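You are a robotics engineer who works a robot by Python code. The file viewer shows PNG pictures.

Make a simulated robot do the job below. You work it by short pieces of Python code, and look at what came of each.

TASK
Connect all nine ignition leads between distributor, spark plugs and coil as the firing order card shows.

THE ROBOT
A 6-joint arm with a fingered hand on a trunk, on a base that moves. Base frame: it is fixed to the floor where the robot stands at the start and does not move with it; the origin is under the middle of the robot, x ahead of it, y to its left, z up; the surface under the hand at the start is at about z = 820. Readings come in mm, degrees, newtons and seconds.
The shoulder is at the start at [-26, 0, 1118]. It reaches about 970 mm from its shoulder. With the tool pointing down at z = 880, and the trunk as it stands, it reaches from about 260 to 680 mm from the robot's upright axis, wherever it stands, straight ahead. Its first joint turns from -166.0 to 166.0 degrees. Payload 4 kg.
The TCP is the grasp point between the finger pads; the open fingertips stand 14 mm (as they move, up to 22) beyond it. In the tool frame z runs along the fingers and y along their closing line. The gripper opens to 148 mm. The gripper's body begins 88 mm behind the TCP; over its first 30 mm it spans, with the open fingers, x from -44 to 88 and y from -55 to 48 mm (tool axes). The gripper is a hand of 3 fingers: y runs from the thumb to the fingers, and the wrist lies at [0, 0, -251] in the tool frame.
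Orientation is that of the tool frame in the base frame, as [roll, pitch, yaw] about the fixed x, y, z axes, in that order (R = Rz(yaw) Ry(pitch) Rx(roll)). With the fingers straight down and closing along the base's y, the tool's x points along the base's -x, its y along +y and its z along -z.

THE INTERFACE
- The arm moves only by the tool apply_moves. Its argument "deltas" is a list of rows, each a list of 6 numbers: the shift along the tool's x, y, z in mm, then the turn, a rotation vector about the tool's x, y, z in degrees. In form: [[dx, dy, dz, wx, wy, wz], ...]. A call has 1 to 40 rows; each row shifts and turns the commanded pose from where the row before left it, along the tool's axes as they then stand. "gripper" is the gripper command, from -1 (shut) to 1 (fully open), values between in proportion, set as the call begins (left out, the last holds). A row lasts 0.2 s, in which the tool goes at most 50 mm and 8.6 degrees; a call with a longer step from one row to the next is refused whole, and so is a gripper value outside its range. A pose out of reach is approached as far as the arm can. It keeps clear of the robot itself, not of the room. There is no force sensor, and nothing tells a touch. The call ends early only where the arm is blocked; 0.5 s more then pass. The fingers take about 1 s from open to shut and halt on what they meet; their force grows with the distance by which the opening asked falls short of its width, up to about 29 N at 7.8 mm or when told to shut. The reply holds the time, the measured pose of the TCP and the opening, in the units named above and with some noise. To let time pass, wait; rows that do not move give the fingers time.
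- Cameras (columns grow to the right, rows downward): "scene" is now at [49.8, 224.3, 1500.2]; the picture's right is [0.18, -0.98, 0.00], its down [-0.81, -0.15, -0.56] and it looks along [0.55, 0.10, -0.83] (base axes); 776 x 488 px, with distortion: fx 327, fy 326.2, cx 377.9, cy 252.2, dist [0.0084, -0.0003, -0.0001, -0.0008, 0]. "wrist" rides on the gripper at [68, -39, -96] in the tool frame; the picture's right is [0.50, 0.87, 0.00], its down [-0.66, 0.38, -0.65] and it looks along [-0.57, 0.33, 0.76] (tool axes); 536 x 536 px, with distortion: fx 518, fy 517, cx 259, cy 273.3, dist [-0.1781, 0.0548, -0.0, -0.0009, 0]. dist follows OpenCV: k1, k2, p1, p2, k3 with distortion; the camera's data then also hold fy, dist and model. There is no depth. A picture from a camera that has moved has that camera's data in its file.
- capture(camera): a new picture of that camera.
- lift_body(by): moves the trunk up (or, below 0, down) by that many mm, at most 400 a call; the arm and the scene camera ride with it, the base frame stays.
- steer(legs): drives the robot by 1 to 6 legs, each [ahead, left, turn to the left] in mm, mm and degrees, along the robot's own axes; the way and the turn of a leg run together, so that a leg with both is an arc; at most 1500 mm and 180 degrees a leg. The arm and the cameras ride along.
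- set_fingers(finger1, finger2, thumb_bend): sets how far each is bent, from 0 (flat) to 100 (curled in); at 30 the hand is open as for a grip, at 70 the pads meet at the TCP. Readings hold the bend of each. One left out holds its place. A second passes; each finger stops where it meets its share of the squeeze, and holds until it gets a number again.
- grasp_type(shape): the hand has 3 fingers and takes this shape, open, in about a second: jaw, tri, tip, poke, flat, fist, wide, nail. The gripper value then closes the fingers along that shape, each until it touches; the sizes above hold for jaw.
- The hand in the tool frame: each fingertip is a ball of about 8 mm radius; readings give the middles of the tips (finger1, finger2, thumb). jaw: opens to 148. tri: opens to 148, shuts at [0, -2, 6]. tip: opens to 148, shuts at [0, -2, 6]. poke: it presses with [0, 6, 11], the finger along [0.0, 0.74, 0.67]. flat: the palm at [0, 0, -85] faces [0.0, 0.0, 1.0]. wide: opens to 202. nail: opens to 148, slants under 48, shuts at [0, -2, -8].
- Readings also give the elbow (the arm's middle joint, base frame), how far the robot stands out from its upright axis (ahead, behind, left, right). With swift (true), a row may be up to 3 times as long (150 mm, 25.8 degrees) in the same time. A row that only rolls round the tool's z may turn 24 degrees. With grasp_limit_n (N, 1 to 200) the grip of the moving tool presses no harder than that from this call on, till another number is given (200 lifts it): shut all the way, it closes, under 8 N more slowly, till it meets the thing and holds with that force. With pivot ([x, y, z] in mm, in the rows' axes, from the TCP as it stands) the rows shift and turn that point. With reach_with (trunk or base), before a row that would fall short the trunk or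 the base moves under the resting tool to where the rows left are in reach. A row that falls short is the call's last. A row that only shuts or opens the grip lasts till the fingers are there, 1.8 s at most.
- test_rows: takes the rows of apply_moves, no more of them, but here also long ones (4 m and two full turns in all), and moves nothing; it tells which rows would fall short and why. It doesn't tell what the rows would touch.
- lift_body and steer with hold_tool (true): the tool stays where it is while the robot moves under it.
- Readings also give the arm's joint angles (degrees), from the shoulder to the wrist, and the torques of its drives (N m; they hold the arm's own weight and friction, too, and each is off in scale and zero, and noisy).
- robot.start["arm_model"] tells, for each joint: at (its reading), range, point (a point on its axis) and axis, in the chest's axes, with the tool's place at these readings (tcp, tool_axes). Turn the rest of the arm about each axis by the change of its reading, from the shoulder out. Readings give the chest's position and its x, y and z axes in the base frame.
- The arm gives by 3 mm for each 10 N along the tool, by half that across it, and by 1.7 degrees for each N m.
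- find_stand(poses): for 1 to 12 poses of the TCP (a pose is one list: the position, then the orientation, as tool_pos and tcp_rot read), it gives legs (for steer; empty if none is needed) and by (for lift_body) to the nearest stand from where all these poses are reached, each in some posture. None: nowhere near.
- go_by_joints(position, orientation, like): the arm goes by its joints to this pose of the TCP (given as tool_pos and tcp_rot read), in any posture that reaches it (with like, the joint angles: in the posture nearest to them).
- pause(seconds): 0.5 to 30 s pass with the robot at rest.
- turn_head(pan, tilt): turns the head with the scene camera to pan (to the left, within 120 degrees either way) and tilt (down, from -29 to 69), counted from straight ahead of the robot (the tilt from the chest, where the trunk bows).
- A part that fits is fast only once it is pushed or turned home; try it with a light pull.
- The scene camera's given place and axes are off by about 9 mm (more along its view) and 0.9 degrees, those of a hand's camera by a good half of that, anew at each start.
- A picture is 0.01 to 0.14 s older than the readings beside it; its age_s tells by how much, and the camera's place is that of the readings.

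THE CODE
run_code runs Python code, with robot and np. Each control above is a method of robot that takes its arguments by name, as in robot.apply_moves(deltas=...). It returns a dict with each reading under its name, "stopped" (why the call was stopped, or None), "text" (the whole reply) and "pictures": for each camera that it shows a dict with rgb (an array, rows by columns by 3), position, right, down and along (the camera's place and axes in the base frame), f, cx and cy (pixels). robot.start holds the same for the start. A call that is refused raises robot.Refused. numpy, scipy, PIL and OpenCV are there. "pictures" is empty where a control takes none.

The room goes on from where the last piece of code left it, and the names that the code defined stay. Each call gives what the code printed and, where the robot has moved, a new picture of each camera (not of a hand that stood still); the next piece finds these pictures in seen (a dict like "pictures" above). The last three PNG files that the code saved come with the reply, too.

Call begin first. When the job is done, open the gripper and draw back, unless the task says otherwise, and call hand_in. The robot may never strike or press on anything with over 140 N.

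Request:
begin()

```text
The code runs in /workdir/runs/start0.
time: 0.0
tool_pos: [401.1, -31.4, 1148.0]
tcp_rot: [180.0, 0.0, 180.0]
finger_gap: 147.9
shape: jaw
bend: [30.0, 30.0, 30.0]
fingertips: [[70.7, 41.1, 5.5], [-71.2, 41.1, 6.2], [-0.1, -81.7, 5.4]]
joint angles: [4.7, 0.3, 0.0, 102.1, 0.7, 69.6, -94.9]
joint torques: [0.39, -11.51, -0.09, -8.07, -0.05, 0.06, -0.01]
elbow: [65.4, -2.1, 1482.5]
trunk travel left (down, up): [-268.0, 49.0]
robot x, y, heading: [-0.3, 1.1, 0.0]
stands out: [484.0, 283.0, 339.0, 260.0]
chest position: [-55.5, 0.4, 1121.2]
chest axes: [[0.9903, 0.0, -0.1393], [0.0, 1.0, 0.0], [0.1393, 0.0, 0.9903]]
head pan, tilt: [10.5, 55.9]
at 0 s; pictures: scene, wrist
```

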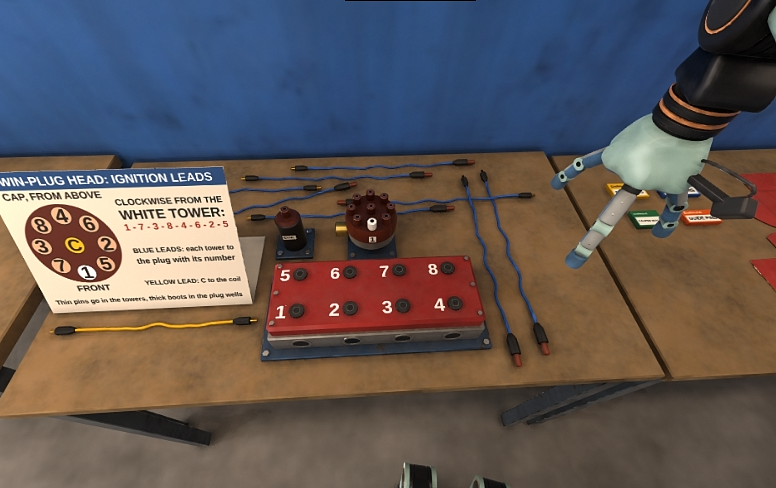

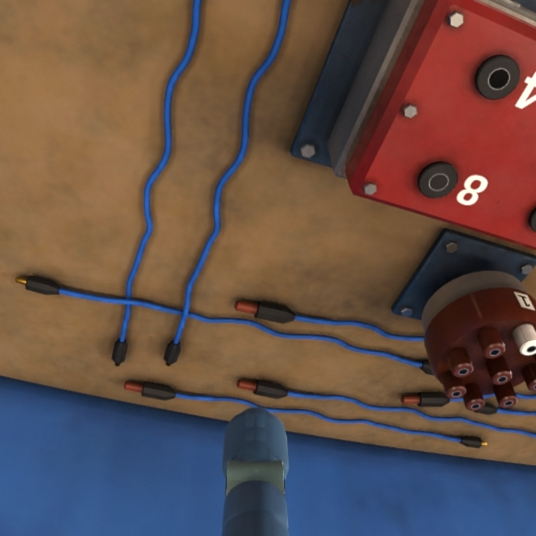

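```python
import numpy as np, cv2, json
from PIL import Image
s=robot.start
for k,v in s.items():
    if k!='pictures': print(k, v)
for c,p in s['pictures'].items():
    print(c,{k:v for k,v in p.items() if k!='rgb'})
def crop(rgb,x0,y0,x1,y1,sc,name):
    im=Image.fromarray(rgb[y0:y1,x0:x1]).resize((int((x1-x0)*sc),int((y1-y0)*sc)),Image.BICUBIC); im.save(name)
crop(s['pictures']['scene']['rgb'],0,140,300,360,4,'a.png')
crop(s['pictures']['scene']['rgb'],220,140,580,380,4,'b.png')
```

```text
stopped None
text time: 0.0
tool_pos: [401.1, -31.4, 1148.0]
tcp_rot: [180.0, 0.0, 180.0]
finger_gap: 147.9
shape: jaw
bend: [30.0, 30.0, 30.0]
fingertips: [[70.7, 41.1, 5.5], [-71.2, 41.1, 6.2], [-0.1, -81.7, 5.4]]
joint angles: [4.7, 0.3, 0.0, 102.1, 0.7, 69.6, -94.9]
joint torques: [0.39, -11.51, -0.09, -8.07, -0.05, 0.06, -0.01]
elbow: [65.4, -2.1, 1482.5]
trunk travel left (down, up): [-268.0, 49.0]
robot x, y, heading: [-0.3, 1.1, 0.0]
stands out: [484.0, 283.0, 339.0, 260.0]
chest position: [-55.5, 0.4, 1121.2]
chest axes: [[0.9903, 0.0, -0.1393], [0.0, 1.0, 0.0], [0.1393, 0.0, 0.9903]]
head pan, tilt: [10.5, 55.9]
time 0.0
tool_pos [401.1, -31.4, 1148.0]
tcp_rot [180.0, 0.0, 180.0]
finger_gap 147.9
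shape jaw
bend [30.0, 30.0, 30.0]
fingertips [[70.7, 41.1, 5.5], [-71.2, 41.1, 6.2], [-0.1, -81.7, 5.4]]
joint angles [4.7, 0.3, 0.0, 102.1, 0.7, 69.6, -94.9]
joint torques [0.39, -11.51, -0.09, -8.07, -0.05, 0.06, -0.01]
elbow [65.4, -2.1, 1482.5]
trunk travel left (down, up) [-268.0, 49.0]
robot x, y, heading [-0.3, 1.1, 0.0]
stands out [484.0, 283.0, 339.0, 260.0]
chest position [-55.5, 0.4, 1121.2]
chest axes [[0.9903, 0.0, -0.1393], [0.0, 1.0, 0.0], [0.1393, 0.0, 0.9903]]
head pan, tilt [10.5, 55.9]
arm_model {'at': [4.68, 0.27, 0.0, 102.13, 0.7, 69.6, -94.87], 'range': [[-164.0, 164.0], [-84.0, 118.0], [0.0, 0.0], [2.0, 147.0], [-164.0, 164.0], [-115.0, 115.0], [-172.0, 172.0]], 'point': [[30.0, 0.0, -167.5], [30.0, 0.0, 0.0], [30.5, 0.0, 112.3], [69.6, -3.2, 374.2], [185.4, -12.7, 387.6], [414.2, -31.4, 337.1], [424.0, -31.4, 267.8]], 'axis': [[0.0, 0.0, -1.0], [0.0815, 0.9967, 0.0], [0.0, 0.0, 0.0], [0.0815, 0.9967, 0.0], [0.9734, -0.0796, -0.2147], [0.0841, 0.9964, 0.0119], [0.1396, 0.0, -0.9902]], 'slides': [False, False, False, False, False, False, False], 'tcp': [449.2, -31.4, 88.9], 'tool_axes': [[-0.9902, 0.0, -0.1396], [0.0, 1.0, 0.0], [0.1396, 0.0, -0.9902]]}
scene {'position': array([  49.8,  224.3, 1500.2]), 'right': array([ 0.1829, -0.9831,  0.    ]), 'down': array([-0.8143, -0.1514, -0.5604]), 'along': array([ 0.5509,  0.1025, -0.8282]), 'f': 327.0, 'cx': 377.9, 'cy': 252.2, 'fy': 326.2, 'dist': array([ 0.0084, -0.0003, -0.0001, -0.0008,  0.    ]), 'model': 'radial', 'age_s': 0.082}
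wrist {'position': array([ 333.3,  -72.7, 1243.7]), 'right': array([-0.5004,  0.8657,  0.0012]), 'down': array([0.6554, 0.378 , 0.6538]), 'along': array([ 0.5656,  0.3279, -0.7566]), 'f': 518.0, 'cx': 259.0, 'cy': 273.3, 'fy': 517.0, 'dist': array([-0.1781,  0.0548, -0.    , -0.0009,  0.    ]), 'model': 'radial', 'age_s': 0.072}
at 0 s; pictures: a.png, b.png
```

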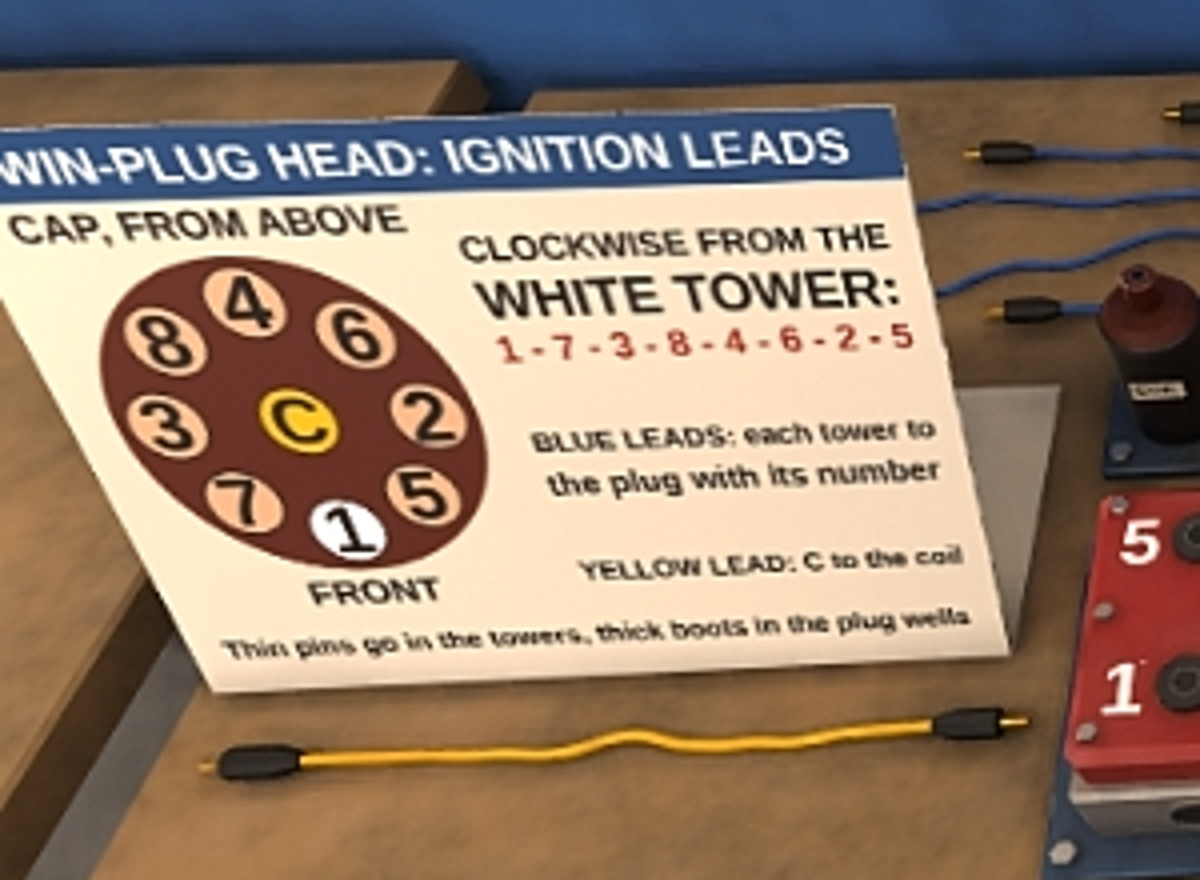

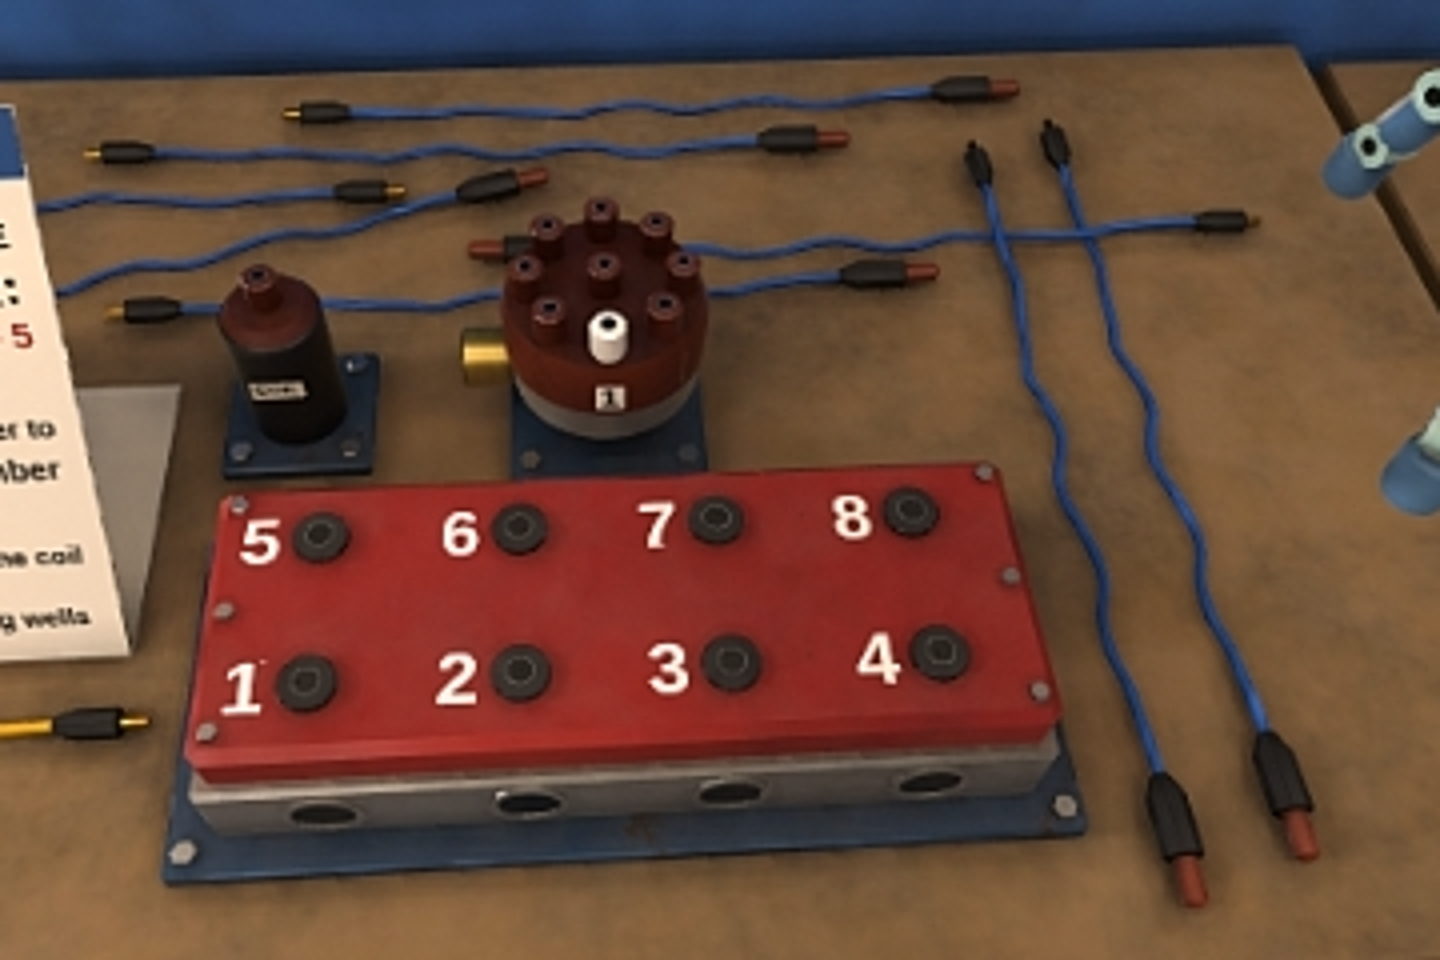

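```python
import time
from scipy.spatial.transform import Rotation as Rot
from scipy.optimize import least_squares
np.set_printoptions(precision=2,suppress=True,linewidth=150)
def Kof(p): return np.array([[p['f'],0,p['cx']],[0,p['fy'],p['cy']],[0,0,1.]])
def Rc(p): return np.array([p['right'],p['down'],p['along']]).T
def ray(p,uv):
    x=cv2.undistortPointsIter(np.array([[uv]],float),Kof(p),np.array(p['dist'],float),None,None,(3,50,1e-9))[0,0]
    d=Rc(p)@np.array([x[0],x[1],1]); return np.array(p['position'],float),d/np.linalg.norm(d)
def onz(p,uv,z):
    o,d=ray(p,uv); return o+d*(z-o[2])/d[2]
def proj(p,X):
    X=np.atleast_2d(np.array(X,float)); Xc=(X-p['position'])@Rc(p)
    uv,_=cv2.projectPoints(Xc,np.zeros(3),np.zeros(3),Kof(p),np.array(p['dist'],float)); return uv[:,0].squeeze()
def tri(obs):
    A=np.zeros((3,3));b=np.zeros(3);rs=[ray(p,uv) for p,uv in obs]
    for o,d in rs:
        M=np.eye(3)-np.outer(d,d);A+=M;b+=M@o
    X=np.linalg.solve(A,b)
    return X,[round(float(np.linalg.norm(np.cross(X-o,d))),2) for o,d in rs]
S0=s['pictures']['scene'];W0=s['pictures']['wrist']
def b2(u,v): return (220+u/4-0.375,140+v/4-0.375)
print('well4',tri([(S0,b2(940,650)),(W0,(498,78))]))
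print('well8',tri([(S0,b2(911,509)),(W0,(438,180))]))
print('white',tri([(S0,b2(608,323)),(W0,(533,347))]))
print('pin5',tri([(S0,b2(1258,222)),(W0,(17,281))]))
print('boot6',tri([(S0,b2(938,271)),(W0,(237,305))]))
print('boot1',tri([(S0,b2(1018,87)),(W0,(125,385))]))
for n,uv in dict(p1=(284,114),b1=(1018,87),p2=(84,153),b2=(848,137),p3=(404,191),b4=(548,176),b5=(470,249),p5=(1258,222),p6=(107,312),b6=(938,271),p7=(972,140),b7=(1195,905),p8=(1047,120),b8=(1307,857)).items():
    print(n,onz(S0,b2(*uv),827))
for uv in [(51,331),(257,320),(0,414),(665,379),(543,152),(133,163),(54,312),(252,303)]: print(uv,onz(S0,uv,822))
print(robot.grasp_type.__doc__)
```

```text
well4 (array([352.09, 125.86, 909.01]), [1.25, 1.25])
well8 (array([435.74, 145.41, 905.08]), [0.2, 0.2])
white (array([506.15, 323.36, 941.96]), [3.14, 3.14])
pin5 (array([ 864.33, -128.96,  748.62]), [7.76, 7.76])
boot6 (array([723.25, 124.2 , 790.43]), [5.1, 5.1])
boot1 (array([958.32,  65.78, 777.32]), [9.45, 9.45])
p1 [750.27 621.24 827.  ]
b1 [882.08  79.58 827.  ]
p2 [683.17 751.02 827.  ]
b2 [803.21 202.3  827.  ]
p3 [688.86 510.26 827.  ]
b4 [722.66 412.1  827.  ]
b5 [643.02 449.67 827.  ]
p5 [769.23 -89.36 827.  ]
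p6 [543.26 673.4  827.  ]
b6 [681.94 129.43 827.  ]
p7 [816.73 111.78 827.  ]
b7 [277.51 -20.45 827.  ]
p8 [848.72  57.44 827.  ]
b8 [312.81 -78.09 827.  ]
(51, 331) [173.23 956.28 822.  ]
(257, 320) [275.65 535.73 822.  ]
(0, 414) [ 15.45 930.38 822.  ]
(665, 379) [ 306.8  -304.59  822.  ]
(543, 152) [ 972.05 -133.86  822.  ]
(133, 163) [ 687.99 1101.93  822.  ]
(54, 312) [212.9 981.8 822. ]
(252, 303) [312.15 562.6  822.  ]
None
at 0 s; pictures: none, as the robot has not moved
```

```python
ST={'last':s}
def upd(r):
    ST['last']=r; return r
Z6=[0,0,0,0,0,0]
hs={}
for sh in ['jaw','tri','tip','nail']:
    r=robot.grasp_type(shape=sh)
    print(sh,r['finger_gap'],r['bend'],r['fingertips'])
    for g in [0,-0.4,-0.6,-0.8,-0.9,-1]:
        r=robot.apply_moves(deltas=[Z6]*3,gripper=g)
        print('  ',g,r['finger_gap'],r['bend'],r['fingertips'])
        hs[sh,g]=r
upd(r)
print(r['text'])
ims=[]
for sh in ['jaw','tri','tip','nail']:
    row=[]
    for g in [-0.6,-0.8]:
        p=hs[sh,g]['pictures']
        row.append(cv2.resize(p['wrist']['rgb'],(400,400)))
    row.append(cv2.resize(hs[sh,-0.8]['pictures']['scene']['rgb'][80:280,540:740],(400,400),interpolation=cv2.INTER_CUBIC))
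    ims.append(np.vstack(row))
Image.fromarray(np.hstack(ims)).save('a.png')
```

```text
jaw 147.9 [30.0, 30.0, 30.0] [[70.7, 41.1, 5.5], [-71.2, 41.1, 6.2], [-0.1, -81.7, 5.4]]
   0 73.3 [50.0, 50.0, 50.0] [[37.8, 22.2, 6.6], [-37.3, 22.0, 6.7], [0.0, -44.6, 5.0]]
   -0.4 44.5 [58.0, 58.0, 58.0] [[25.7, 15.9, 5.5], [-26.0, 14.9, 5.9], [-0.2, -30.2, 5.0]]
   -0.6 28.0 [62.0, 62.0, 62.0] [[19.4, 11.6, 6.0], [-18.8, 11.4, 6.0], [0.3, -22.1, 5.9]]
   -0.8 14.7 [67.0, 67.0, 66.0] [[13.0, 6.2, 6.3], [-13.5, 7.4, 5.8], [-0.1, -15.2, 7.0]]
   -0.9 6.6 [70.0, 70.0, 68.0] [[6.4, 4.0, 4.9], [-7.0, 4.5, 5.3], [-0.4, -9.1, 5.5]]
   -1 0.1 [71.0, 71.0, 70.0] [[5.2, 3.0, 6.8], [-5.1, 2.7, 6.0], [0.2, -5.5, 4.8]]
tri 140.9 [34.0, 34.0, 32.0] [[63.0, 37.2, 8.3], [-63.4, 36.4, 9.9], [-0.1, -78.3, 8.5]]
   0 72.9 [50.0, 50.0, 50.0] [[38.3, 22.3, 6.5], [-38.4, 21.5, 6.1], [0.2, -44.8, 6.7]]
   -0.4 43.4 [58.0, 58.0, 58.0] [[26.0, 14.3, 6.4], [-26.2, 14.8, 5.8], [0.4, -29.7, 5.6]]
   -0.6 29.8 [63.0, 63.0, 62.0] [[18.5, 11.0, 5.7], [-19.1, 11.1, 5.9], [-0.2, -22.4, 5.6]]
   -0.8 13.0 [67.0, 67.0, 66.0] [[12.5, 8.0, 5.7], [-11.6, 6.5, 5.7], [-0.5, -15.5, 5.7]]
   -0.9 8.0 [68.0, 68.0, 68.0] [[9.3, 4.9, 6.0], [-10.2, 4.8, 5.7], [-0.3, -11.7, 5.5]]
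   -1 0.0 [71.0, 71.0, 70.0] [[5.3, 2.9, 7.0], [-4.0, 2.8, 5.9], [-0.4, -6.1, 4.9]]
tip 138.0 [35.0, 35.0, 33.0] [[63.1, 35.9, 8.8], [-63.0, 35.9, 9.6], [-0.1, -78.1, 8.0]]
   0 73.4 [50.0, 50.0, 50.0] [[38.6, 22.2, 6.3], [-38.0, 22.6, 6.6], [0.9, -45.8, 6.3]]
   -0.4 44.9 [58.0, 58.0, 58.0] [[26.0, 14.3, 6.7], [-25.4, 15.0, 6.3], [0.5, -29.7, 6.5]]
   -0.6 29.4 [63.0, 63.0, 62.0] [[19.7, 11.2, 5.9], [-18.6, 11.0, 5.5], [0.6, -22.1, 5.5]]
   -0.8 15.0 [68.0, 68.0, 66.0] [[11.5, 7.0, 5.0], [-10.7, 7.0, 4.5], [0.1, -15.4, 4.8]]
   -0.9 7.6 [68.0, 68.0, 68.0] [[9.8, 6.5, 4.8], [-10.0, 6.0, 5.5], [-0.9, -11.5, 4.8]]
   -1 0.1 [71.0, 71.0, 70.0] [[5.3, 3.6, 5.1], [-4.7, 3.5, 5.7], [0.3, -4.0, 5.9]]
nail 136.2 [34.0, 34.0, 33.0] [[64.3, 36.4, 9.1], [-63.7, 37.0, 9.0], [0.0, -77.9, 8.3]]
   0 73.4 [50.0, 50.0, 50.0] [[39.4, 23.2, 6.1], [-39.2, 22.8, 6.7], [-0.7, -45.3, 6.2]]
   -0.4 46.8 [62.0, 62.0, 51.0] [[25.5, 15.1, -7.8], [-25.2, 15.1, -8.1], [-0.2, -29.6, -8.3]]
   -0.6 29.4 [67.0, 67.0, 55.0] [[20.3, 11.0, -8.7], [-19.8, 11.3, -8.6], [-0.2, -22.8, -7.5]]
   -0.8 14.4 [72.0, 72.0, 59.0] [[12.4, 7.2, -8.4], [-13.0, 7.2, -8.9], [-0.3, -14.9, -8.8]]
   -0.9 6.6 [73.0, 73.0, 62.0] [[9.2, 5.2, -7.9], [-9.6, 5.0, -8.1], [-0.1, -11.4, -9.1]]
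   -1 0.1 [75.0, 75.0, 85.0] [[4.6, 3.4, -9.4], [-6.8, 3.9, -8.4], [-0.2, -4.9, -9.1]]
time: 40.0
tool_pos: [401.1, -31.4, 1147.9]
tcp_rot: [180.0, 0.0, 180.0]
finger_gap: 0.1
shape: nail
bend: [75.0, 75.0, 85.0]
fingertips: [[4.6, 3.4, -9.4], [-6.8, 3.9, -8.4], [-0.2, -4.9, -9.1]]
joint angles: [4.7, 0.3, 0.0, 102.1, 0.7, 69.6, -94.9]
joint torques: [0.43, -11.55, -0.08, -8.04, -0.03, 0.08, -0.03]
elbow: [65.4, -2.1, 1482.5]
joints allow a turn about the tool's z of: [260.0, -70.0]
trunk travel left (down, up): [-268.0, 49.0]
robot x, y, heading: [-0.3, 1.1, 0.0]
stands out: [459.0, 283.0, 339.0, 260.0]
chest position: [-55.5, 0.4, 1121.2]
chest axes: [[0.9903, 0.0, -0.1393], [0.0, 1.0, 0.0], [0.1393, 0.0, 0.9903]]
head pan, tilt: [10.5, 55.9]
Traceback (most recent call last):
  File "code3", line 21, in <module>
    row.append(cv2.resize(p['wrist']['rgb'],(400,400)))
                          ~^^^^^^^^^
KeyError: 'wrist'
at 40 s; pictures: scene, wrist
```

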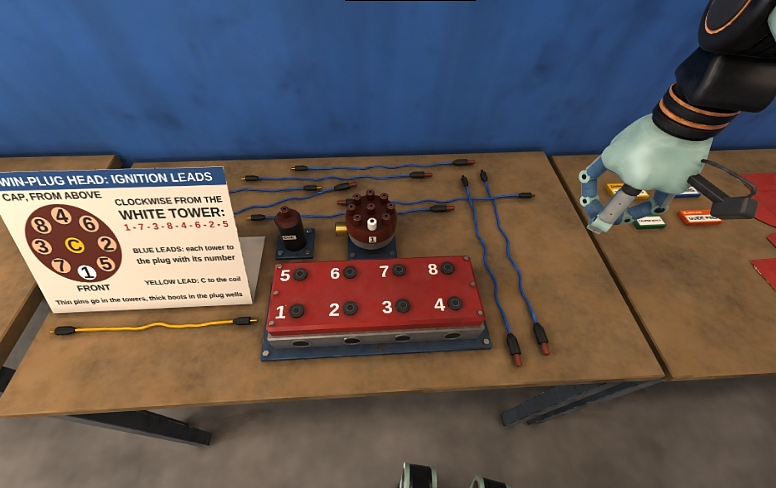

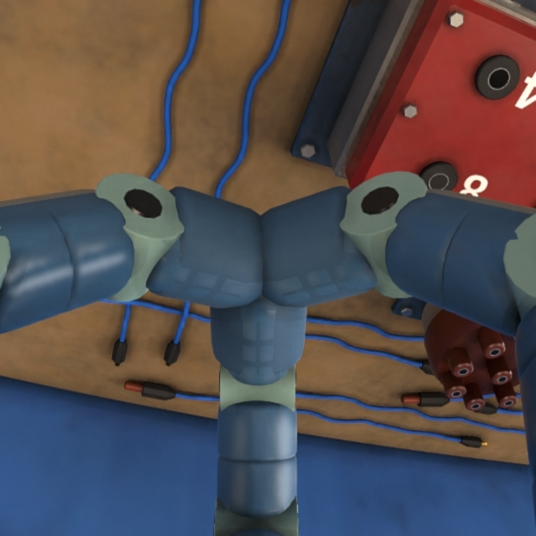

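```python
def Rof(r): return Rot.from_euler('xyz',r['tcp_rot'],degrees=True).as_matrix()
def pose(r=None):
    r=r or ST['last']; return np.array(r['tool_pos'],float),Rof(r)
def eul(R): return [float(x) for x in Rot.from_matrix(R).as_euler('xyz',degrees=True)]
def rows_between(p0,R0,p1,R1,step=35,astep=7,nmin=1):
    rv=Rot.from_matrix(R0.T@R1).as_rotvec()
    n=int(max(nmin,np.ceil(np.linalg.norm(p1-p0)/step),np.ceil(np.degrees(np.linalg.norm(rv))/astep)))
    rows=[]
    for k in range(n):
        Rk=R0@Rot.from_rotvec(rv*k/n).as_matrix()
        rows.append([float(x) for x in np.r_[Rk.T@(p1-p0)/n,np.degrees(rv/n)]])
    return rows
def brief(r):
    print('t',r['time'],'pos',r['tool_pos'],'rot',r['tcp_rot'],'J',r['joint angles'],'stop',r['stopped'])
def run(rows,**kw):
    for i in range(0,len(rows),40):
        r=upd(robot.apply_moves(deltas=rows[i:i+40],**kw))
        if r['stopped']:
            print('STOPPED',r['stopped']); break
    return r
def goto(p,R=None,step=35,astep=7,check=True,**kw):
    p0,R0=pose(); R=R0 if R is None else R; p=np.array(p,float)
    rows=rows_between(p0,R0,p,R,step,astep)
    r=run(rows,**kw)
    p1,R1=pose()
    e=np.linalg.norm(p1-p); ea=np.degrees(np.linalg.norm(Rot.from_matrix(R1.T@R).as_rotvec()))
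    if check and (e>3 or ea>2): print('OFF by',p1-p,round(ea,1)); print(r['text'][:400])
    return r
def cap(c='wrist'):
    r=robot.capture(camera=c); p=dict(r['pictures'][c]); 
    if 'tool_pos' in r: upd(r)
    p['tp'],p['tR']=pose(); p['cam']=c
    return p
def save(img,name): Image.fromarray(img).save(name)
r=robot.capture(camera='wrist'); print(r.keys())
upd(robot.grasp_type(shape='jaw'))
ims=[]
for pan,tilt in [(-30,69),(60,69),(45,35)]:
    r=upd(robot.turn_head(pan=pan,tilt=tilt)); p=cap('scene'); ims.append(p)
    print(p['position'],p['along'])
for i,p in enumerate(ims): save(p['rgb'],f'h{i}.png')
heads=ims
```

```text
dict_keys(['stopped', 'text', 'taken', 'pictures'])
[  25.3  179.8 1484.6] [ 0.31 -0.18 -0.93]
[   3.   262.5 1484.6] [ 0.18  0.31 -0.93]
[  42.4  279.8 1532.9] [ 0.58  0.58 -0.57]
at 46 s; pictures: scene, wrist, h0.png, h1.png, h2.png
```

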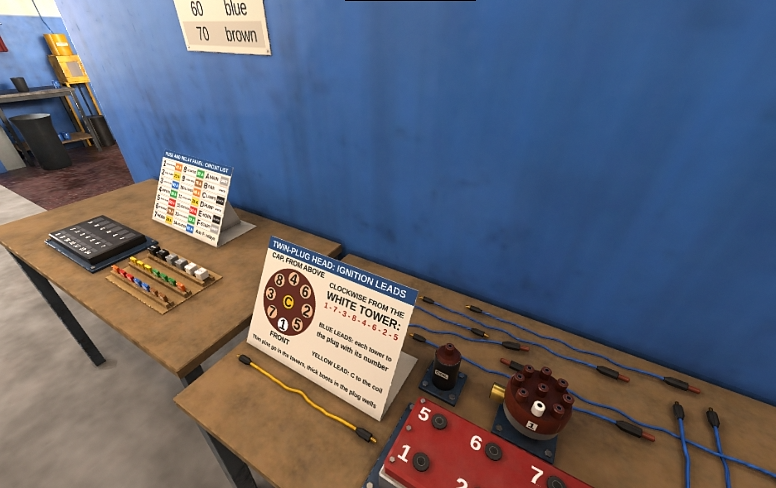

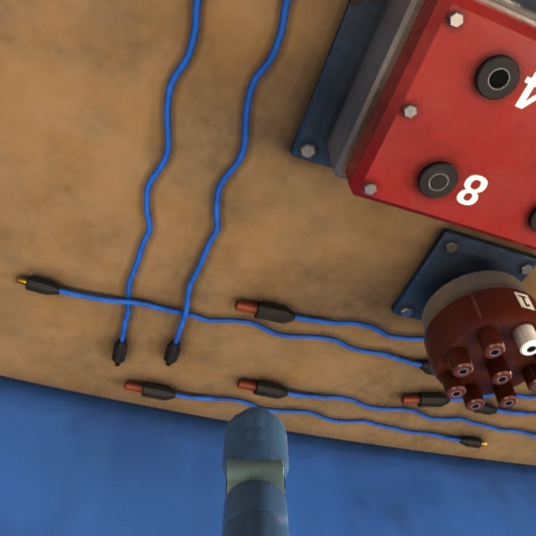

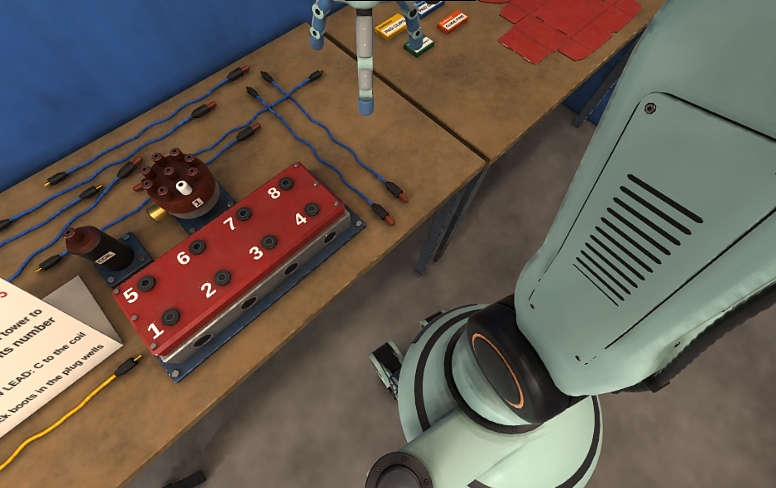

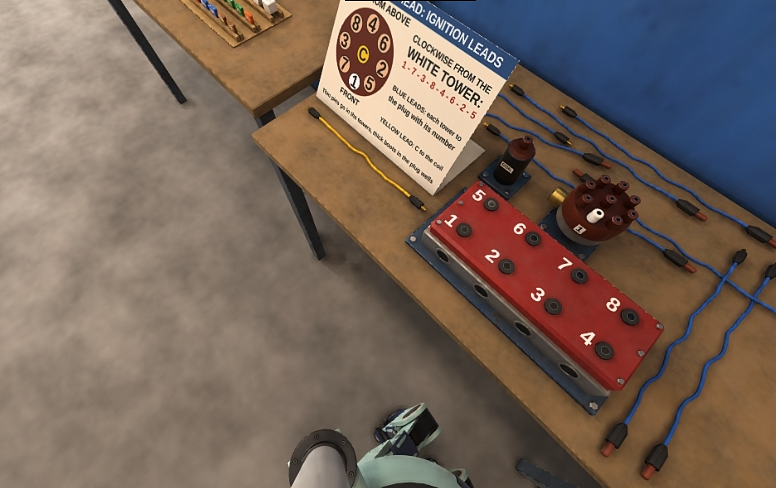

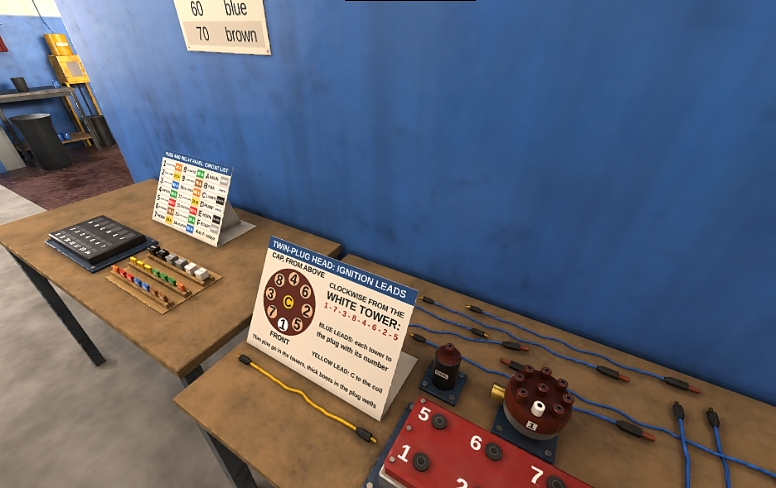

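```python
r=upd(robot.steer(legs=[[0,0,13.3],[0,190,0]])); print(r['text'])
r=upd(robot.turn_head(pan=-15,tilt=50))
```

```text
time: 49.1
tool_pos: [354.9, 242.8, 1147.7]
tcp_rot: [180.0, 0.0, -166.9]
finger_gap: 147.3
shape: jaw
bend: [30.0, 30.0, 30.0]
fingertips: [[71.0, 40.9, 5.7], [-71.3, 41.5, 5.8], [-0.2, -82.6, 6.2]]
joint angles: [4.7, 0.3, 0.0, 102.1, 0.7, 69.6, -94.9]
joint torques: [0.66, -11.43, -0.09, -8.04, 0.05, 0.09, -0.06]
elbow: [18.7, 195.6, 1483.8]
trunk travel left (down, up): [-268.0, 49.0]
robot x, y, heading: [-42.4, 183.5, 13.2]
stands out: [484.0, 283.0, 398.0, 260.0]
chest position: [-97.3, 170.8, 1120.5]
chest axes: [[0.9644, 0.2248, -0.1393], [-0.227, 0.9739, 0.0005], [0.1358, 0.0311, 0.9903]]
head pan, tilt: [45.1, 35.0]
at 51 s; pictures: scene, wrist
```

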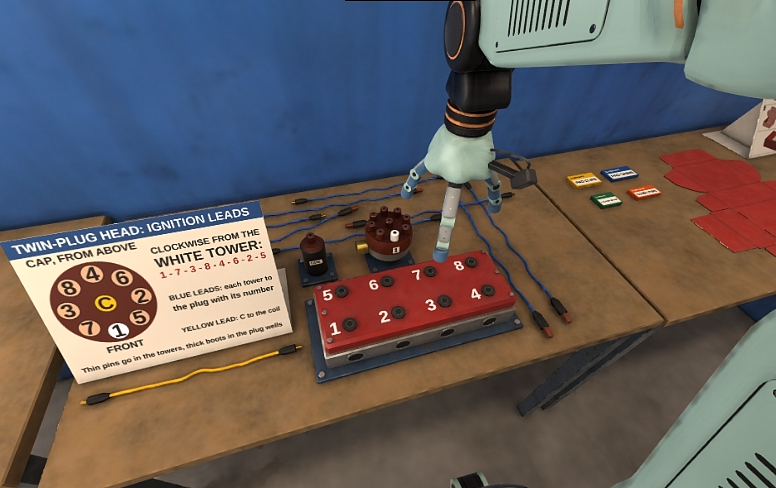

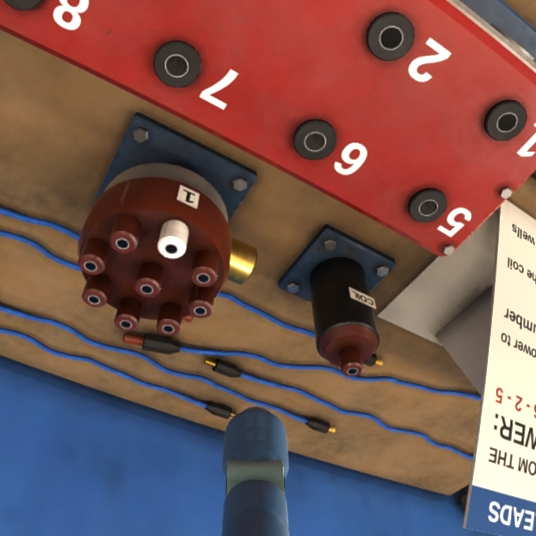

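```python
TH=np.radians(13.3)
U=np.array([np.cos(TH),np.sin(TH),0]);V=np.array([-np.sin(TH),np.cos(TH),0]);Zv=np.array([0,0,1.])
TB=np.array([U,V,Zv]).T
def T2B(q): return TB@np.array(q,float)
def B2T(p): return np.array(p,float)@TB
def Rz(a): return Rot.from_euler('z',a,degrees=True).as_matrix()
def Rax(ax,a): ax=np.array(ax,float); return Rot.from_rotvec(ax/np.linalg.norm(ax)*np.radians(a)).as_matrix()
RD=np.diag([-1.,1,-1])
def Rview(az,tilt=0):
    # camera on azimuth az (table frame) from the tool axis; tilt>0 turns the camera toward looking straight down (41)
    R=TB@Rz(az-210)@RD
    a=TB@np.array([np.cos(np.radians(az)),np.sin(np.radians(az)),0])
    return Rax(np.cross(a,Zv),tilt)@R
p0,R0=pose(); w=seen['wrist']
CP=R0.T@(np.array(w['position'])-p0); CR=R0.T@Rc(w); print(CP,CR)
def lookat(X,dist,R):
    return np.array(X)-R@CR[:,2]*dist-R@CP
print(Rview(210,41)@CR[:,2])
Wv=cap('wrist'); 
print('white',B2T(tri([(Wv,(171,249)),(W0,(533,347))])[0]),tri([(Wv,(171,249)),(W0,(533,347))]))
print('boltL',B2T(tri([(Wv,(141,134)),(W0,(452,247))])[0]))
print('card corner',B2T(tri([(Wv,(465,528)),(S0,(224,166))])[0]),tri([(Wv,(465,528)),(S0,(224,166))])[1])
print('coil',B2T(tri([(Wv,(353,370)),(S0,b2(257,274))])[0]))
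```

```text
[ 66.62 -39.63 -95.6 ] [[ 0.5  -0.65 -0.57]
 [ 0.87  0.38  0.33]
 [ 0.   -0.65  0.76]]
[-0. -0. -1.]
white [551.11 172.8  966.56] (array([496.58, 294.95, 966.56]), [1.11, 1.11])
boltL [546.76 125.16 847.68]
card corner [ 610.32  477.36 1074.77] [6.77, 6.77]
coil [643.62 407.07 910.11]
at 51 s; pictures: none, as the robot has not moved
```

```python
def path_ok(p,R):
    p0,R0=pose(); rows=rows_between(p0,R0,np.array(p,float),R,step=400,astep=60)
    return robot.test_rows(deltas=rows)
D=T2B([585,170,960])
print(path_ok(lookat(D,240,Rview(210,20)),Rview(210,20)))
views=[]
for az,tilt,X,dist in [(210,0,[560,170,960],230),(180,41,[560,170,960],230),(150,10,[540,170,950],240),(90,10,[540,150,950],250),(90,41,[520,130,950],260),(150,25,[430,170,910],330),(210,25,[430,170,910],330),(265,15,[520,170,940],280)]:
    R=Rview(az,tilt); p=lookat(T2B(X),dist,R)
    print(az,tilt,B2T(p))
    r=goto(p,R); robot.pause(seconds=0.5); brief(r)
    views.append(cap())
def mont(ims,nc,sz=None):
    ims=[cv2.resize(i,sz,interpolation=cv2.INTER_AREA) if sz else i for i in ims]
    while len(ims)%nc: ims.append(np.zeros_like(ims[0]))
    return np.vstack([np.hstack(ims[i:i+nc]) for i in range(0,len(ims),nc)])
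save(mont([v['rgb'] for v in views[:4]],2),'a.png');save(mont([v['rgb'] for v in views[4:]],2),'b.png')
```

```text
{'stopped': None, 'text': 'every row is in reach\nfingertips at the last pose, as now bent (base frame): [[419.0, 293.0, 1076.0], [552.0, 321.0, 1034.0], [516.0, 190.0, 1076.0]]', 'every row is in reach': '', 'fingertips at the last pose, as now bent (base frame)': [[419.0, 293.0, 1076.0], [552.0, 321.0, 1034.0], [516.0, 190.0, 1076.0]], 'pictures': {}}
210 0 [ 496.43  134.32 1038.39]
t 52.3 pos [452.2, 245.2, 1038.5] rot [180.0, -0.1, -166.9] J [6.1, 20.0, 0.0, 92.2, 1.0, 59.9, -96.5] stop None
180 41 [ 556.42  170.89 1066.99]
OFF by [-14.78 -13.11  -8.39] 13.2
time: 54.6
tool_pos: [487.4, 281.2, 1058.6]
tcp_rot: [-165.8, -26.9, 167.8]
finger_gap: 147.3
shape: jaw
bend: [30.0, 30.0, 30.0]
fingertips: [[71.0, 40.9, 5.7], [-71.3, 41.5, 5.8], [-0.2, -82.6, 6.2]]
joint angles: [1.4, 52.4, 0.0, 34.9, -2.9, 114.9, -70.3]
joint torques: [0.77, -23.73, -0.08, -7.57, -0.07, 0.65, -0.06]
elbow: [267.7, 245.3, 1266.6]
out of reach, approached as far as the arm can:
t 54.6 pos [487.4, 281.2, 1058.6] rot [-165.8, -26.9, 167.8] J [1.4, 52.4, 0.0, 34.9, -2.9, 114.9, -70.3] stop None
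150 10 [ 485.62  202.42 1048.45]
t 56.9 pos [424.9, 307.5, 1049.7] rot [-174.5, -8.6, 132.9] J [0.6, 23.0, 0.0, 86.0, 4.9, 72.2, -32.7] stop None
90 10 [ 540.88  218.43 1057.03]
t 59.6 pos [477.4, 338.0, 1058.1] rot [-174.9, -8.7, 72.9] J [1.2, 25.3, 0.0, 80.7, 11.1, 66.7, 24.1] stop None
90 41 [ 520.87  133.5  1086.99]
t 61.5 pos [477.7, 250.5, 1087.2] rot [-156.7, -34.7, 66.1] J [22.7, 30.6, 0.0, 77.3, 40.4, 85.2, -4.3] stop None
150 25 [ 378.26  200.84 1108.05]
t 64.1 pos [320.1, 281.4, 1106.5] rot [-166.9, -21.1, 130.7] J [4.9, 12.9, 0.0, 95.6, 10.8, 86.3, -37.9] stop None
210 25 [ 377.42  140.61 1108.05]
t 66.9 pos [334.9, 224.1, 1108.0] rot [-167.3, -21.9, -168.8] J [-0.6, 13.1, 0.0, 95.2, -11.8, 86.2, -86.7] stop None
265 15 [ 512.87   98.44 1079.59]
OFF by [ 3.33  0.82 -0.79] 0.5
time: 69.5
tool_pos: [479.8, 214.6, 1078.8]
tcp_rot: [-171.9, -13.0, -112.5]
finger_gap: 147.3
shape: jaw
bend: [30.0, 30.0, 30.0]
fingertips: [[71.0, 40.9, 5.7], [-71.3, 41.5, 5.8], [-0.2, -82.6, 6.2]]
joint angles: [2.6, 21.0, 0.0, 84.9, -16.2, 67.1, -141.5]
joint torques: [0.12, -17.69, -0.2, -8.05, -0.4, 0.13, 0.03]
elbow: [141.8, 218.4, 1427.7]
joints allow a turn about the tool's z of: [310.
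t 69.5 pos [479.8, 214.6, 1078.8] rot [-171.9, -13.0, -112.5] J [2.6, 21.0, 0.0, 84.9, -16.2, 67.1, -141.5] stop None
at 70 s; pictures: scene, wrist, a.png, b.png
```

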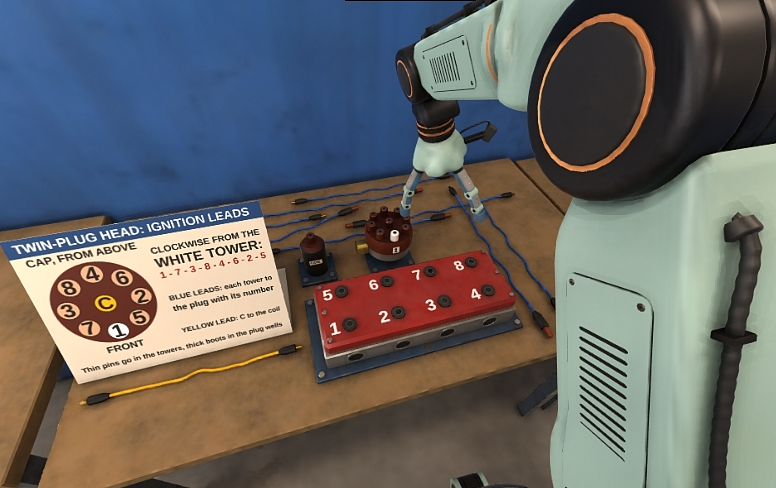

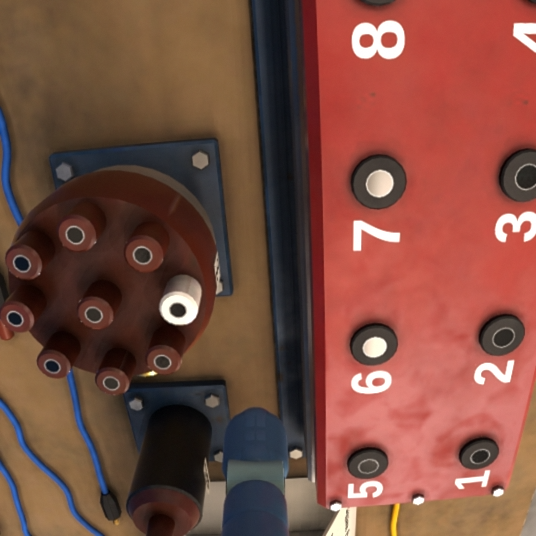

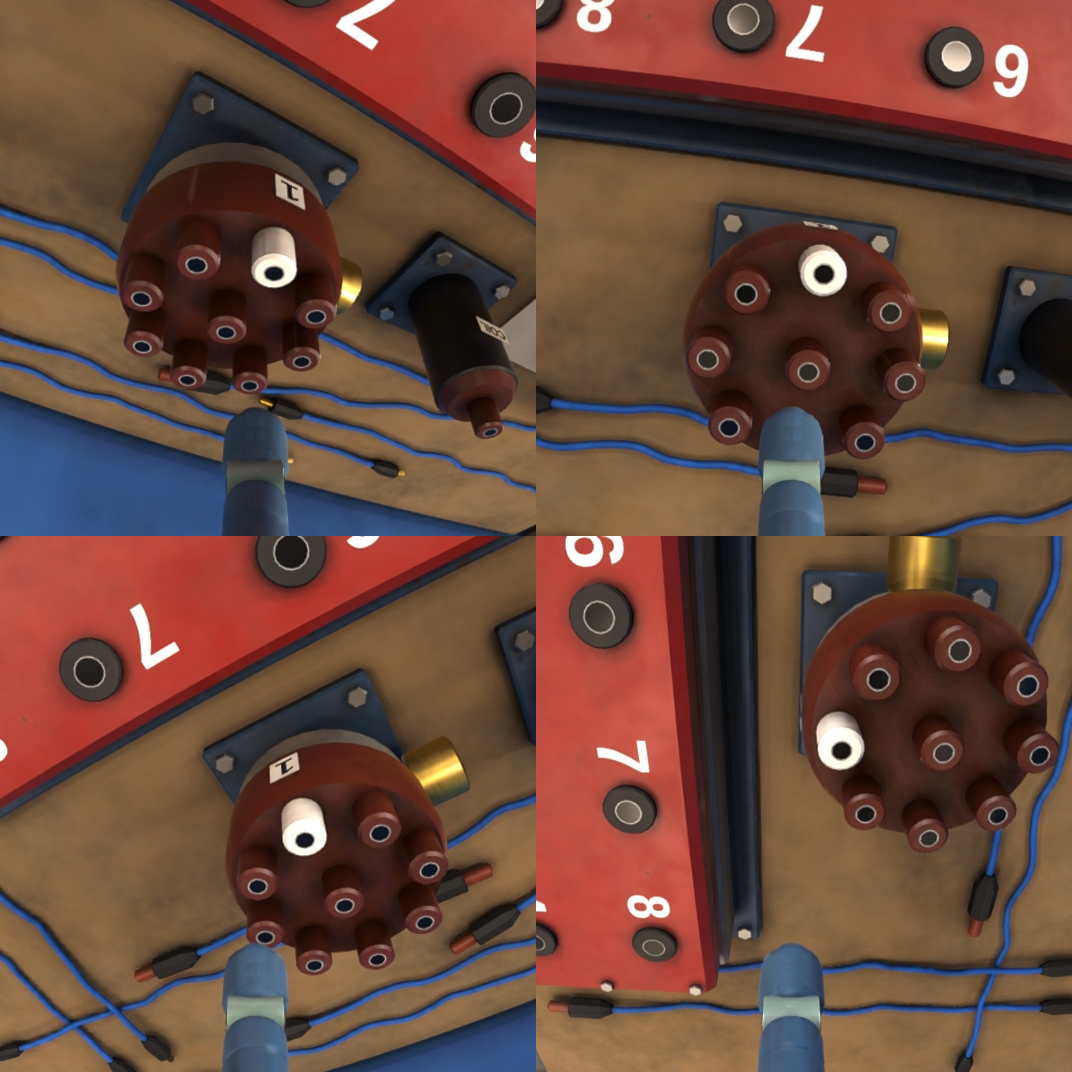

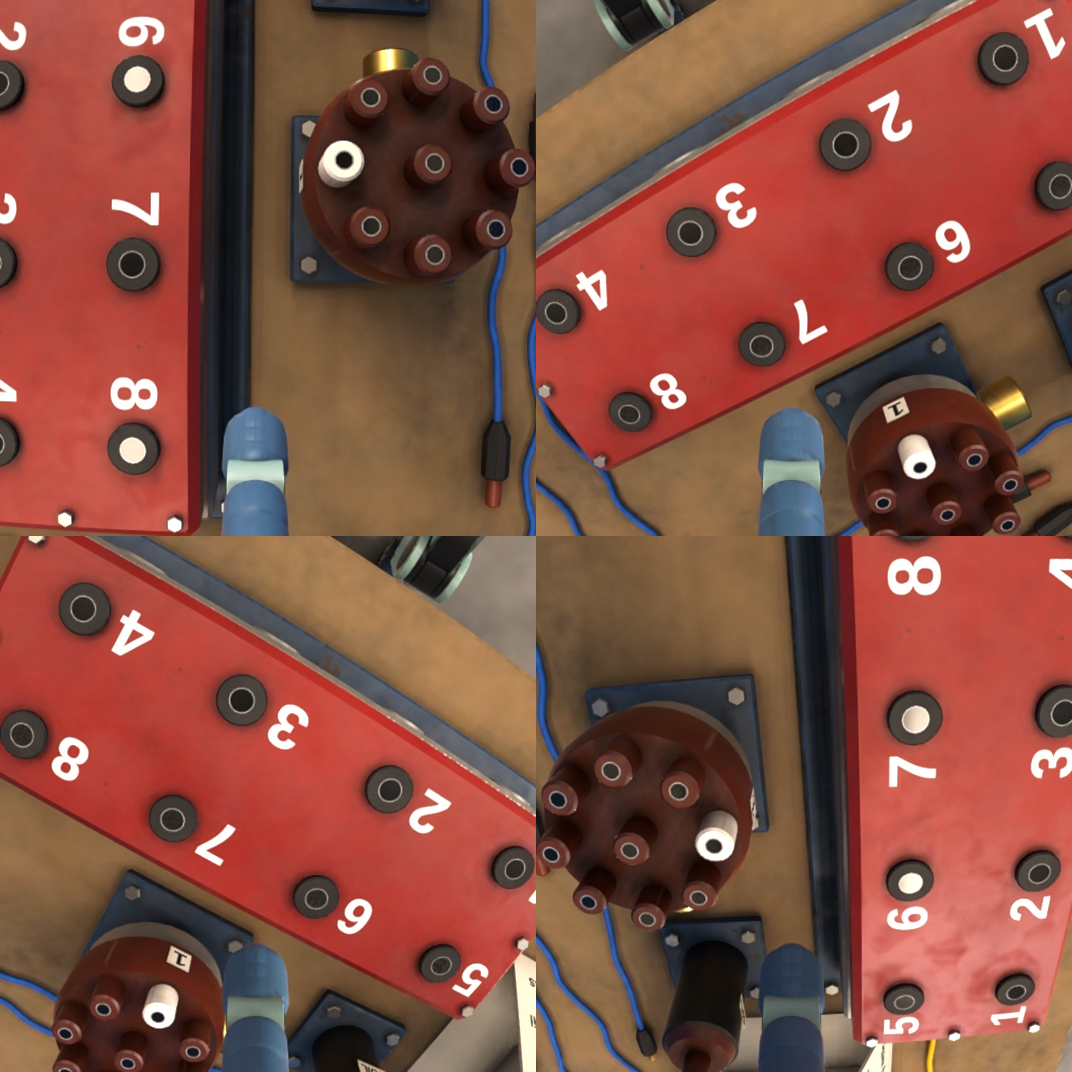

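```python
for i in range(6):
    r=robot.pause(seconds=0.5); print(r['tool_pos'],r['tcp_rot'],r['robot x, y, heading'],r['chest position'])
for v in views: print(v['tp'], v['tR'].T@(v['position']-v['tp']))
print(robot.capture(camera='wrist')['text'])
```

```text
[479.4, 214.7, 1078.9] [-171.8, -12.9, -112.6] [-42.5, 183.8, 13.2] [-97.4, 171.1, 1122.2]
[479.4, 214.7, 1078.8] [-171.8, -12.9, -112.6] [-42.5, 183.8, 13.2] [-97.4, 171.1, 1122.2]
[479.4, 214.7, 1078.8] [-171.8, -12.9, -112.6] [-42.5, 183.8, 13.2] [-97.4, 171.1, 1122.2]
[479.4, 214.7, 1078.8] [-171.8, -12.9, -112.6] [-42.5, 183.8, 13.2] [-97.4, 171.1, 1122.2]
[479.4, 214.7, 1078.8] [-171.8, -12.9, -112.6] [-42.5, 183.8, 13.2] [-97.4, 171.1, 1122.2]
[479.4, 214.7, 1078.8] [-171.8, -12.9, -112.6] [-42.5, 183.8, 13.2] [-97.4, 171.1, 1122.2]
[ 452.2  245.2 1038.5] [ 67.85 -39.8  -96.18]
[ 487.4  281.2 1058.6] [ 65.42 -39.95 -96.3 ]
[ 424.9  307.5 1049.7] [ 66.73 -37.29 -95.29]
[ 477.4  338.  1058.1] [ 65.93 -39.77 -94.79]
[ 477.7  250.5 1087.2] [ 65.02 -39.24 -95.25]
[ 320.1  281.4 1106.5] [ 66.18 -38.69 -96.07]
[ 334.9  224.1 1108. ] [ 67.61 -39.57 -94.36]
[ 479.8  214.6 1078.8] [ 70.08 -38.63 -95.09]
taken
at 73 s; pictures: scene, wrist
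```

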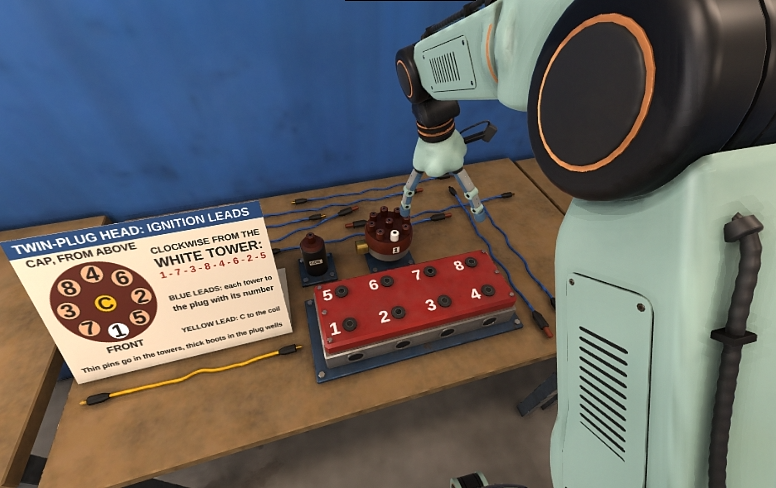

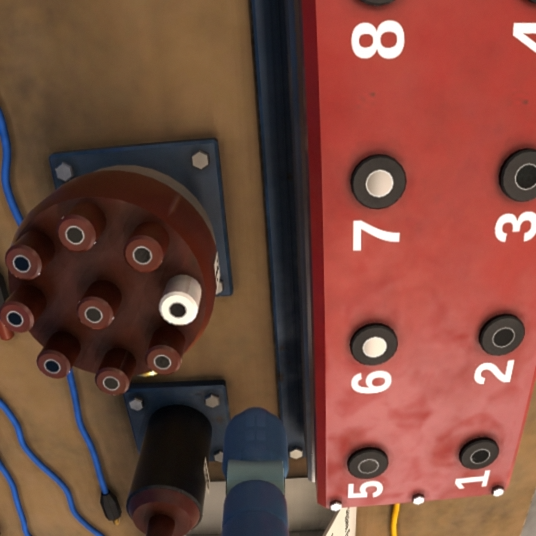

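```python
from scipy.ndimage import map_coordinates
from scipy.optimize import minimize
ob={0:dict(t1=(274,273),t5=(197,264),t2=(141,299),t6=(142,346),t4=(187,380),t8=(250,385),t3=(302,361),t7=(316,317),tC=(226,331),w6=(506,107),coil=(489,432)),
1:dict(t1=(287,274),t5=(210,293),t2=(171,359),t6=(193,428),t8=(329,442),t3=(369,383),t7=(354,313),tC=(272,371),w6=(420,56),w7=(207,19)),
2:dict(t1=(304,304),t5=(257,350),t2=(265,401),t6=(314,429),t4=(377,423),t8=(425,386),t3=(429,334),t7=(380,297),tC=(344,369),w7=(89,135),w6=(291,16)),
3:dict(t1=(306,214),t5=(329,278),t2=(393,302),t6=(462,279),t4=(504,218),t8=(491,149),t3=(423,115),t7=(342,143),tC=(407,216),w6=(63,81),w7=(92,275),w8=(117,411)),
4:dict(t1=(344,160),t5=(371,226),t2=(436,254),t6=(496,229),t4=(519,166),t8=(493,104),t3=(432,75),t7=(370,97),tC=(434,163),w6=(137,79),w7=(132,264),w8=(133,450)),
5:dict(t1=(383,467),t5=(346,502),t7=(438,459),t3=(474,484),t8=(471,524),tC=(411,514),w1=(467,58),w2=(309,145),w3=(155,233),w4=(20,313),w6=(374,267),w7=(225,346),w8=(93,413)),
6:dict(t1=(157,482),t5=(103,472),t2=(66,497),t7=(193,516),tC=(128,526),w4=(84,72),w3=(241,164),w2=(390,254),w1=(513,332),w8=(22,199),w7=(172,284),w6=(316,363),w5=(440,429)),
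7:dict(t1=(178,310),t5=(142,255),t2=(75,235),t6=(22,263),t4=(15,319),t8=(53,365),t3=(111,383),t7=(162,362),tC=(93,314),w7=(379,183),w6=(374,347),w5=(368,465),w2=(503,336),w1=(480,456))}
names=sorted({n for o in ob.values() for n in o})
X0={}
for n in names:
    o=[(views[i],ob[i][n]) for i in ob if n in ob[i]]
    if n=='coil': o.append((Wv,(353,370)))
    X0[n],e=tri(o); print(n,B2T(X0[n]),e)
def ringfit(p,X,uv0,rad,white=False,search=3):
    g=p['rgb'].astype(float)[:,:,1:].mean(2)
    a=np.linspace(0,2*np.pi,48,endpoint=False); c=np.c_[np.cos(a),np.sin(a),0*a]
    c0=proj(p,X)
    off=[proj(p,X+c*rad*k)-c0 for k in (0.75,1.0,1.28)]
    def sc(uv):
        v=[map_coordinates(g,[(o+uv)[:,1],(o+uv)[:,0]],order=1,mode='nearest') for o in off]
        if white: return -(v[2]-v[0]).mean()-0.0*v[1].mean()+0.5*v[1].std()
        if v[0].mean()>v[1].mean()+5 and v[0].mean()>150: return -(v[1]-v[2]).mean()
        return -(v[1]-0.5*(v[0]+v[2])).mean()
    best=min(((sc(np.array(uv0)+d),tuple(np.array(uv0)+d)) for d in [(x,y) for x in range(-search,search+1) for y in range(-search,search+1)]))
    r=minimize(sc,np.array(best[1],float),method='Nelder-Mead',options=dict(xatol=0.02,fatol=0.01,initial_simplex=np.array(best[1],float)+np.array([[0,0],[.5,0],[0,.5]])))
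    return r.x,-r.fun
for rad in [3,3.5,4,4.5,5]: print(rad,ringfit(views[1],X0['t5'],ob[1]['t5'],rad))
for rad in [5,5.5,6,6.5,7]: print(rad,ringfit(views[2],X0['w7'],ob[2]['w7'],rad))
```

```text
coil [599.24 362.13 964.29] [0.39, 0.39]
t1 [564.32 180.43 953.64] [2.83, 3.17, 1.53, 3.28, 4.87, 3.11, 5.32, 2.97]
t2 [610.94 133.05 951.78] [1.61, 2.99, 0.49, 2.27, 5.41, 4.01, 2.51]
t3 [611.74 227.47 952.1 ] [1.76, 2.48, 0.22, 2.22, 4.3, 3.65, 3.57]
t4 [659.57 180.75 950.04] [1.56, 1.36, 1.87, 4.65, 2.81]
t5 [577.43 147.18 953.1 ] [2.68, 3.19, 1.08, 2.98, 5.11, 3.13, 4.41, 3.2]
t6 [644.83 146.7  950.  ] [1.29, 2.18, 0.85, 1.5, 5.01, 2.76]
t7 [578.45 213.5  953.52] [2.25, 2.94, 1.37, 3.38, 4.7, 2.95, 4.97, 3.36]
t8 [645.18 213.48 951.26] [1.19, 2.31, 0.14, 2.2, 4.45, 3.4, 3.21]
tC [611.4  179.93 952.19] [2.23, 3.04, 0.85, 3.01, 5.09, 3.16, 4.21, 3.24]
w1 [373.83 337.93 922.07] [1.51, 1.82, 0.81]
w2 [372.6 233.3 921.6] [1.44, 0.88, 1.47]
w3 [372.66 127.09 913.02] [0.01, 0.01]
w4 [370.67  20.69 917.8 ] [0.28, 0.28]
w5 [457.84 333.58 924.7 ] [0.14, 0.14]
w6 [452.63 234.58 923.73] [4.87, 3.56, 2.51, 4.03, 4.72, 3.7, 6.0, 4.35]
w7 [451.78 129.6  924.91] [4.01, 3.36, 4.7, 4.3, 3.2, 5.11, 4.61]
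w8 [451.08  27.62 928.01] [4.19, 2.01, 1.36, 4.83]
3 (array([210.18, 289.7 ]), np.float64(17.788077469518154))
3.5 (array([212.69, 294.15]), np.float64(22.412063118336608))
4 (array([207.69, 293.4 ]), np.float64(23.72541855249376))
4.5 (array([209.59, 293.75]), np.float64(89.52943640822609))
5 (array([209.59, 293.78]), np.float64(71.66875528166933))
5 (array([ 91.98, 131.43]), np.float64(22.652369383527102))
5.5 (array([ 86.4 , 131.85]), np.float64(25.063877363444238))
6 (array([ 86.28, 137.37]), np.float64(23.420602235731476))
6.5 (array([ 89.11, 136.98]), np.float64(27.13474783603731))
7 (array([ 88.93, 135.63]), np.float64(85.7450153640621))
at 73 s; pictures: none, as the robot has not moved
```

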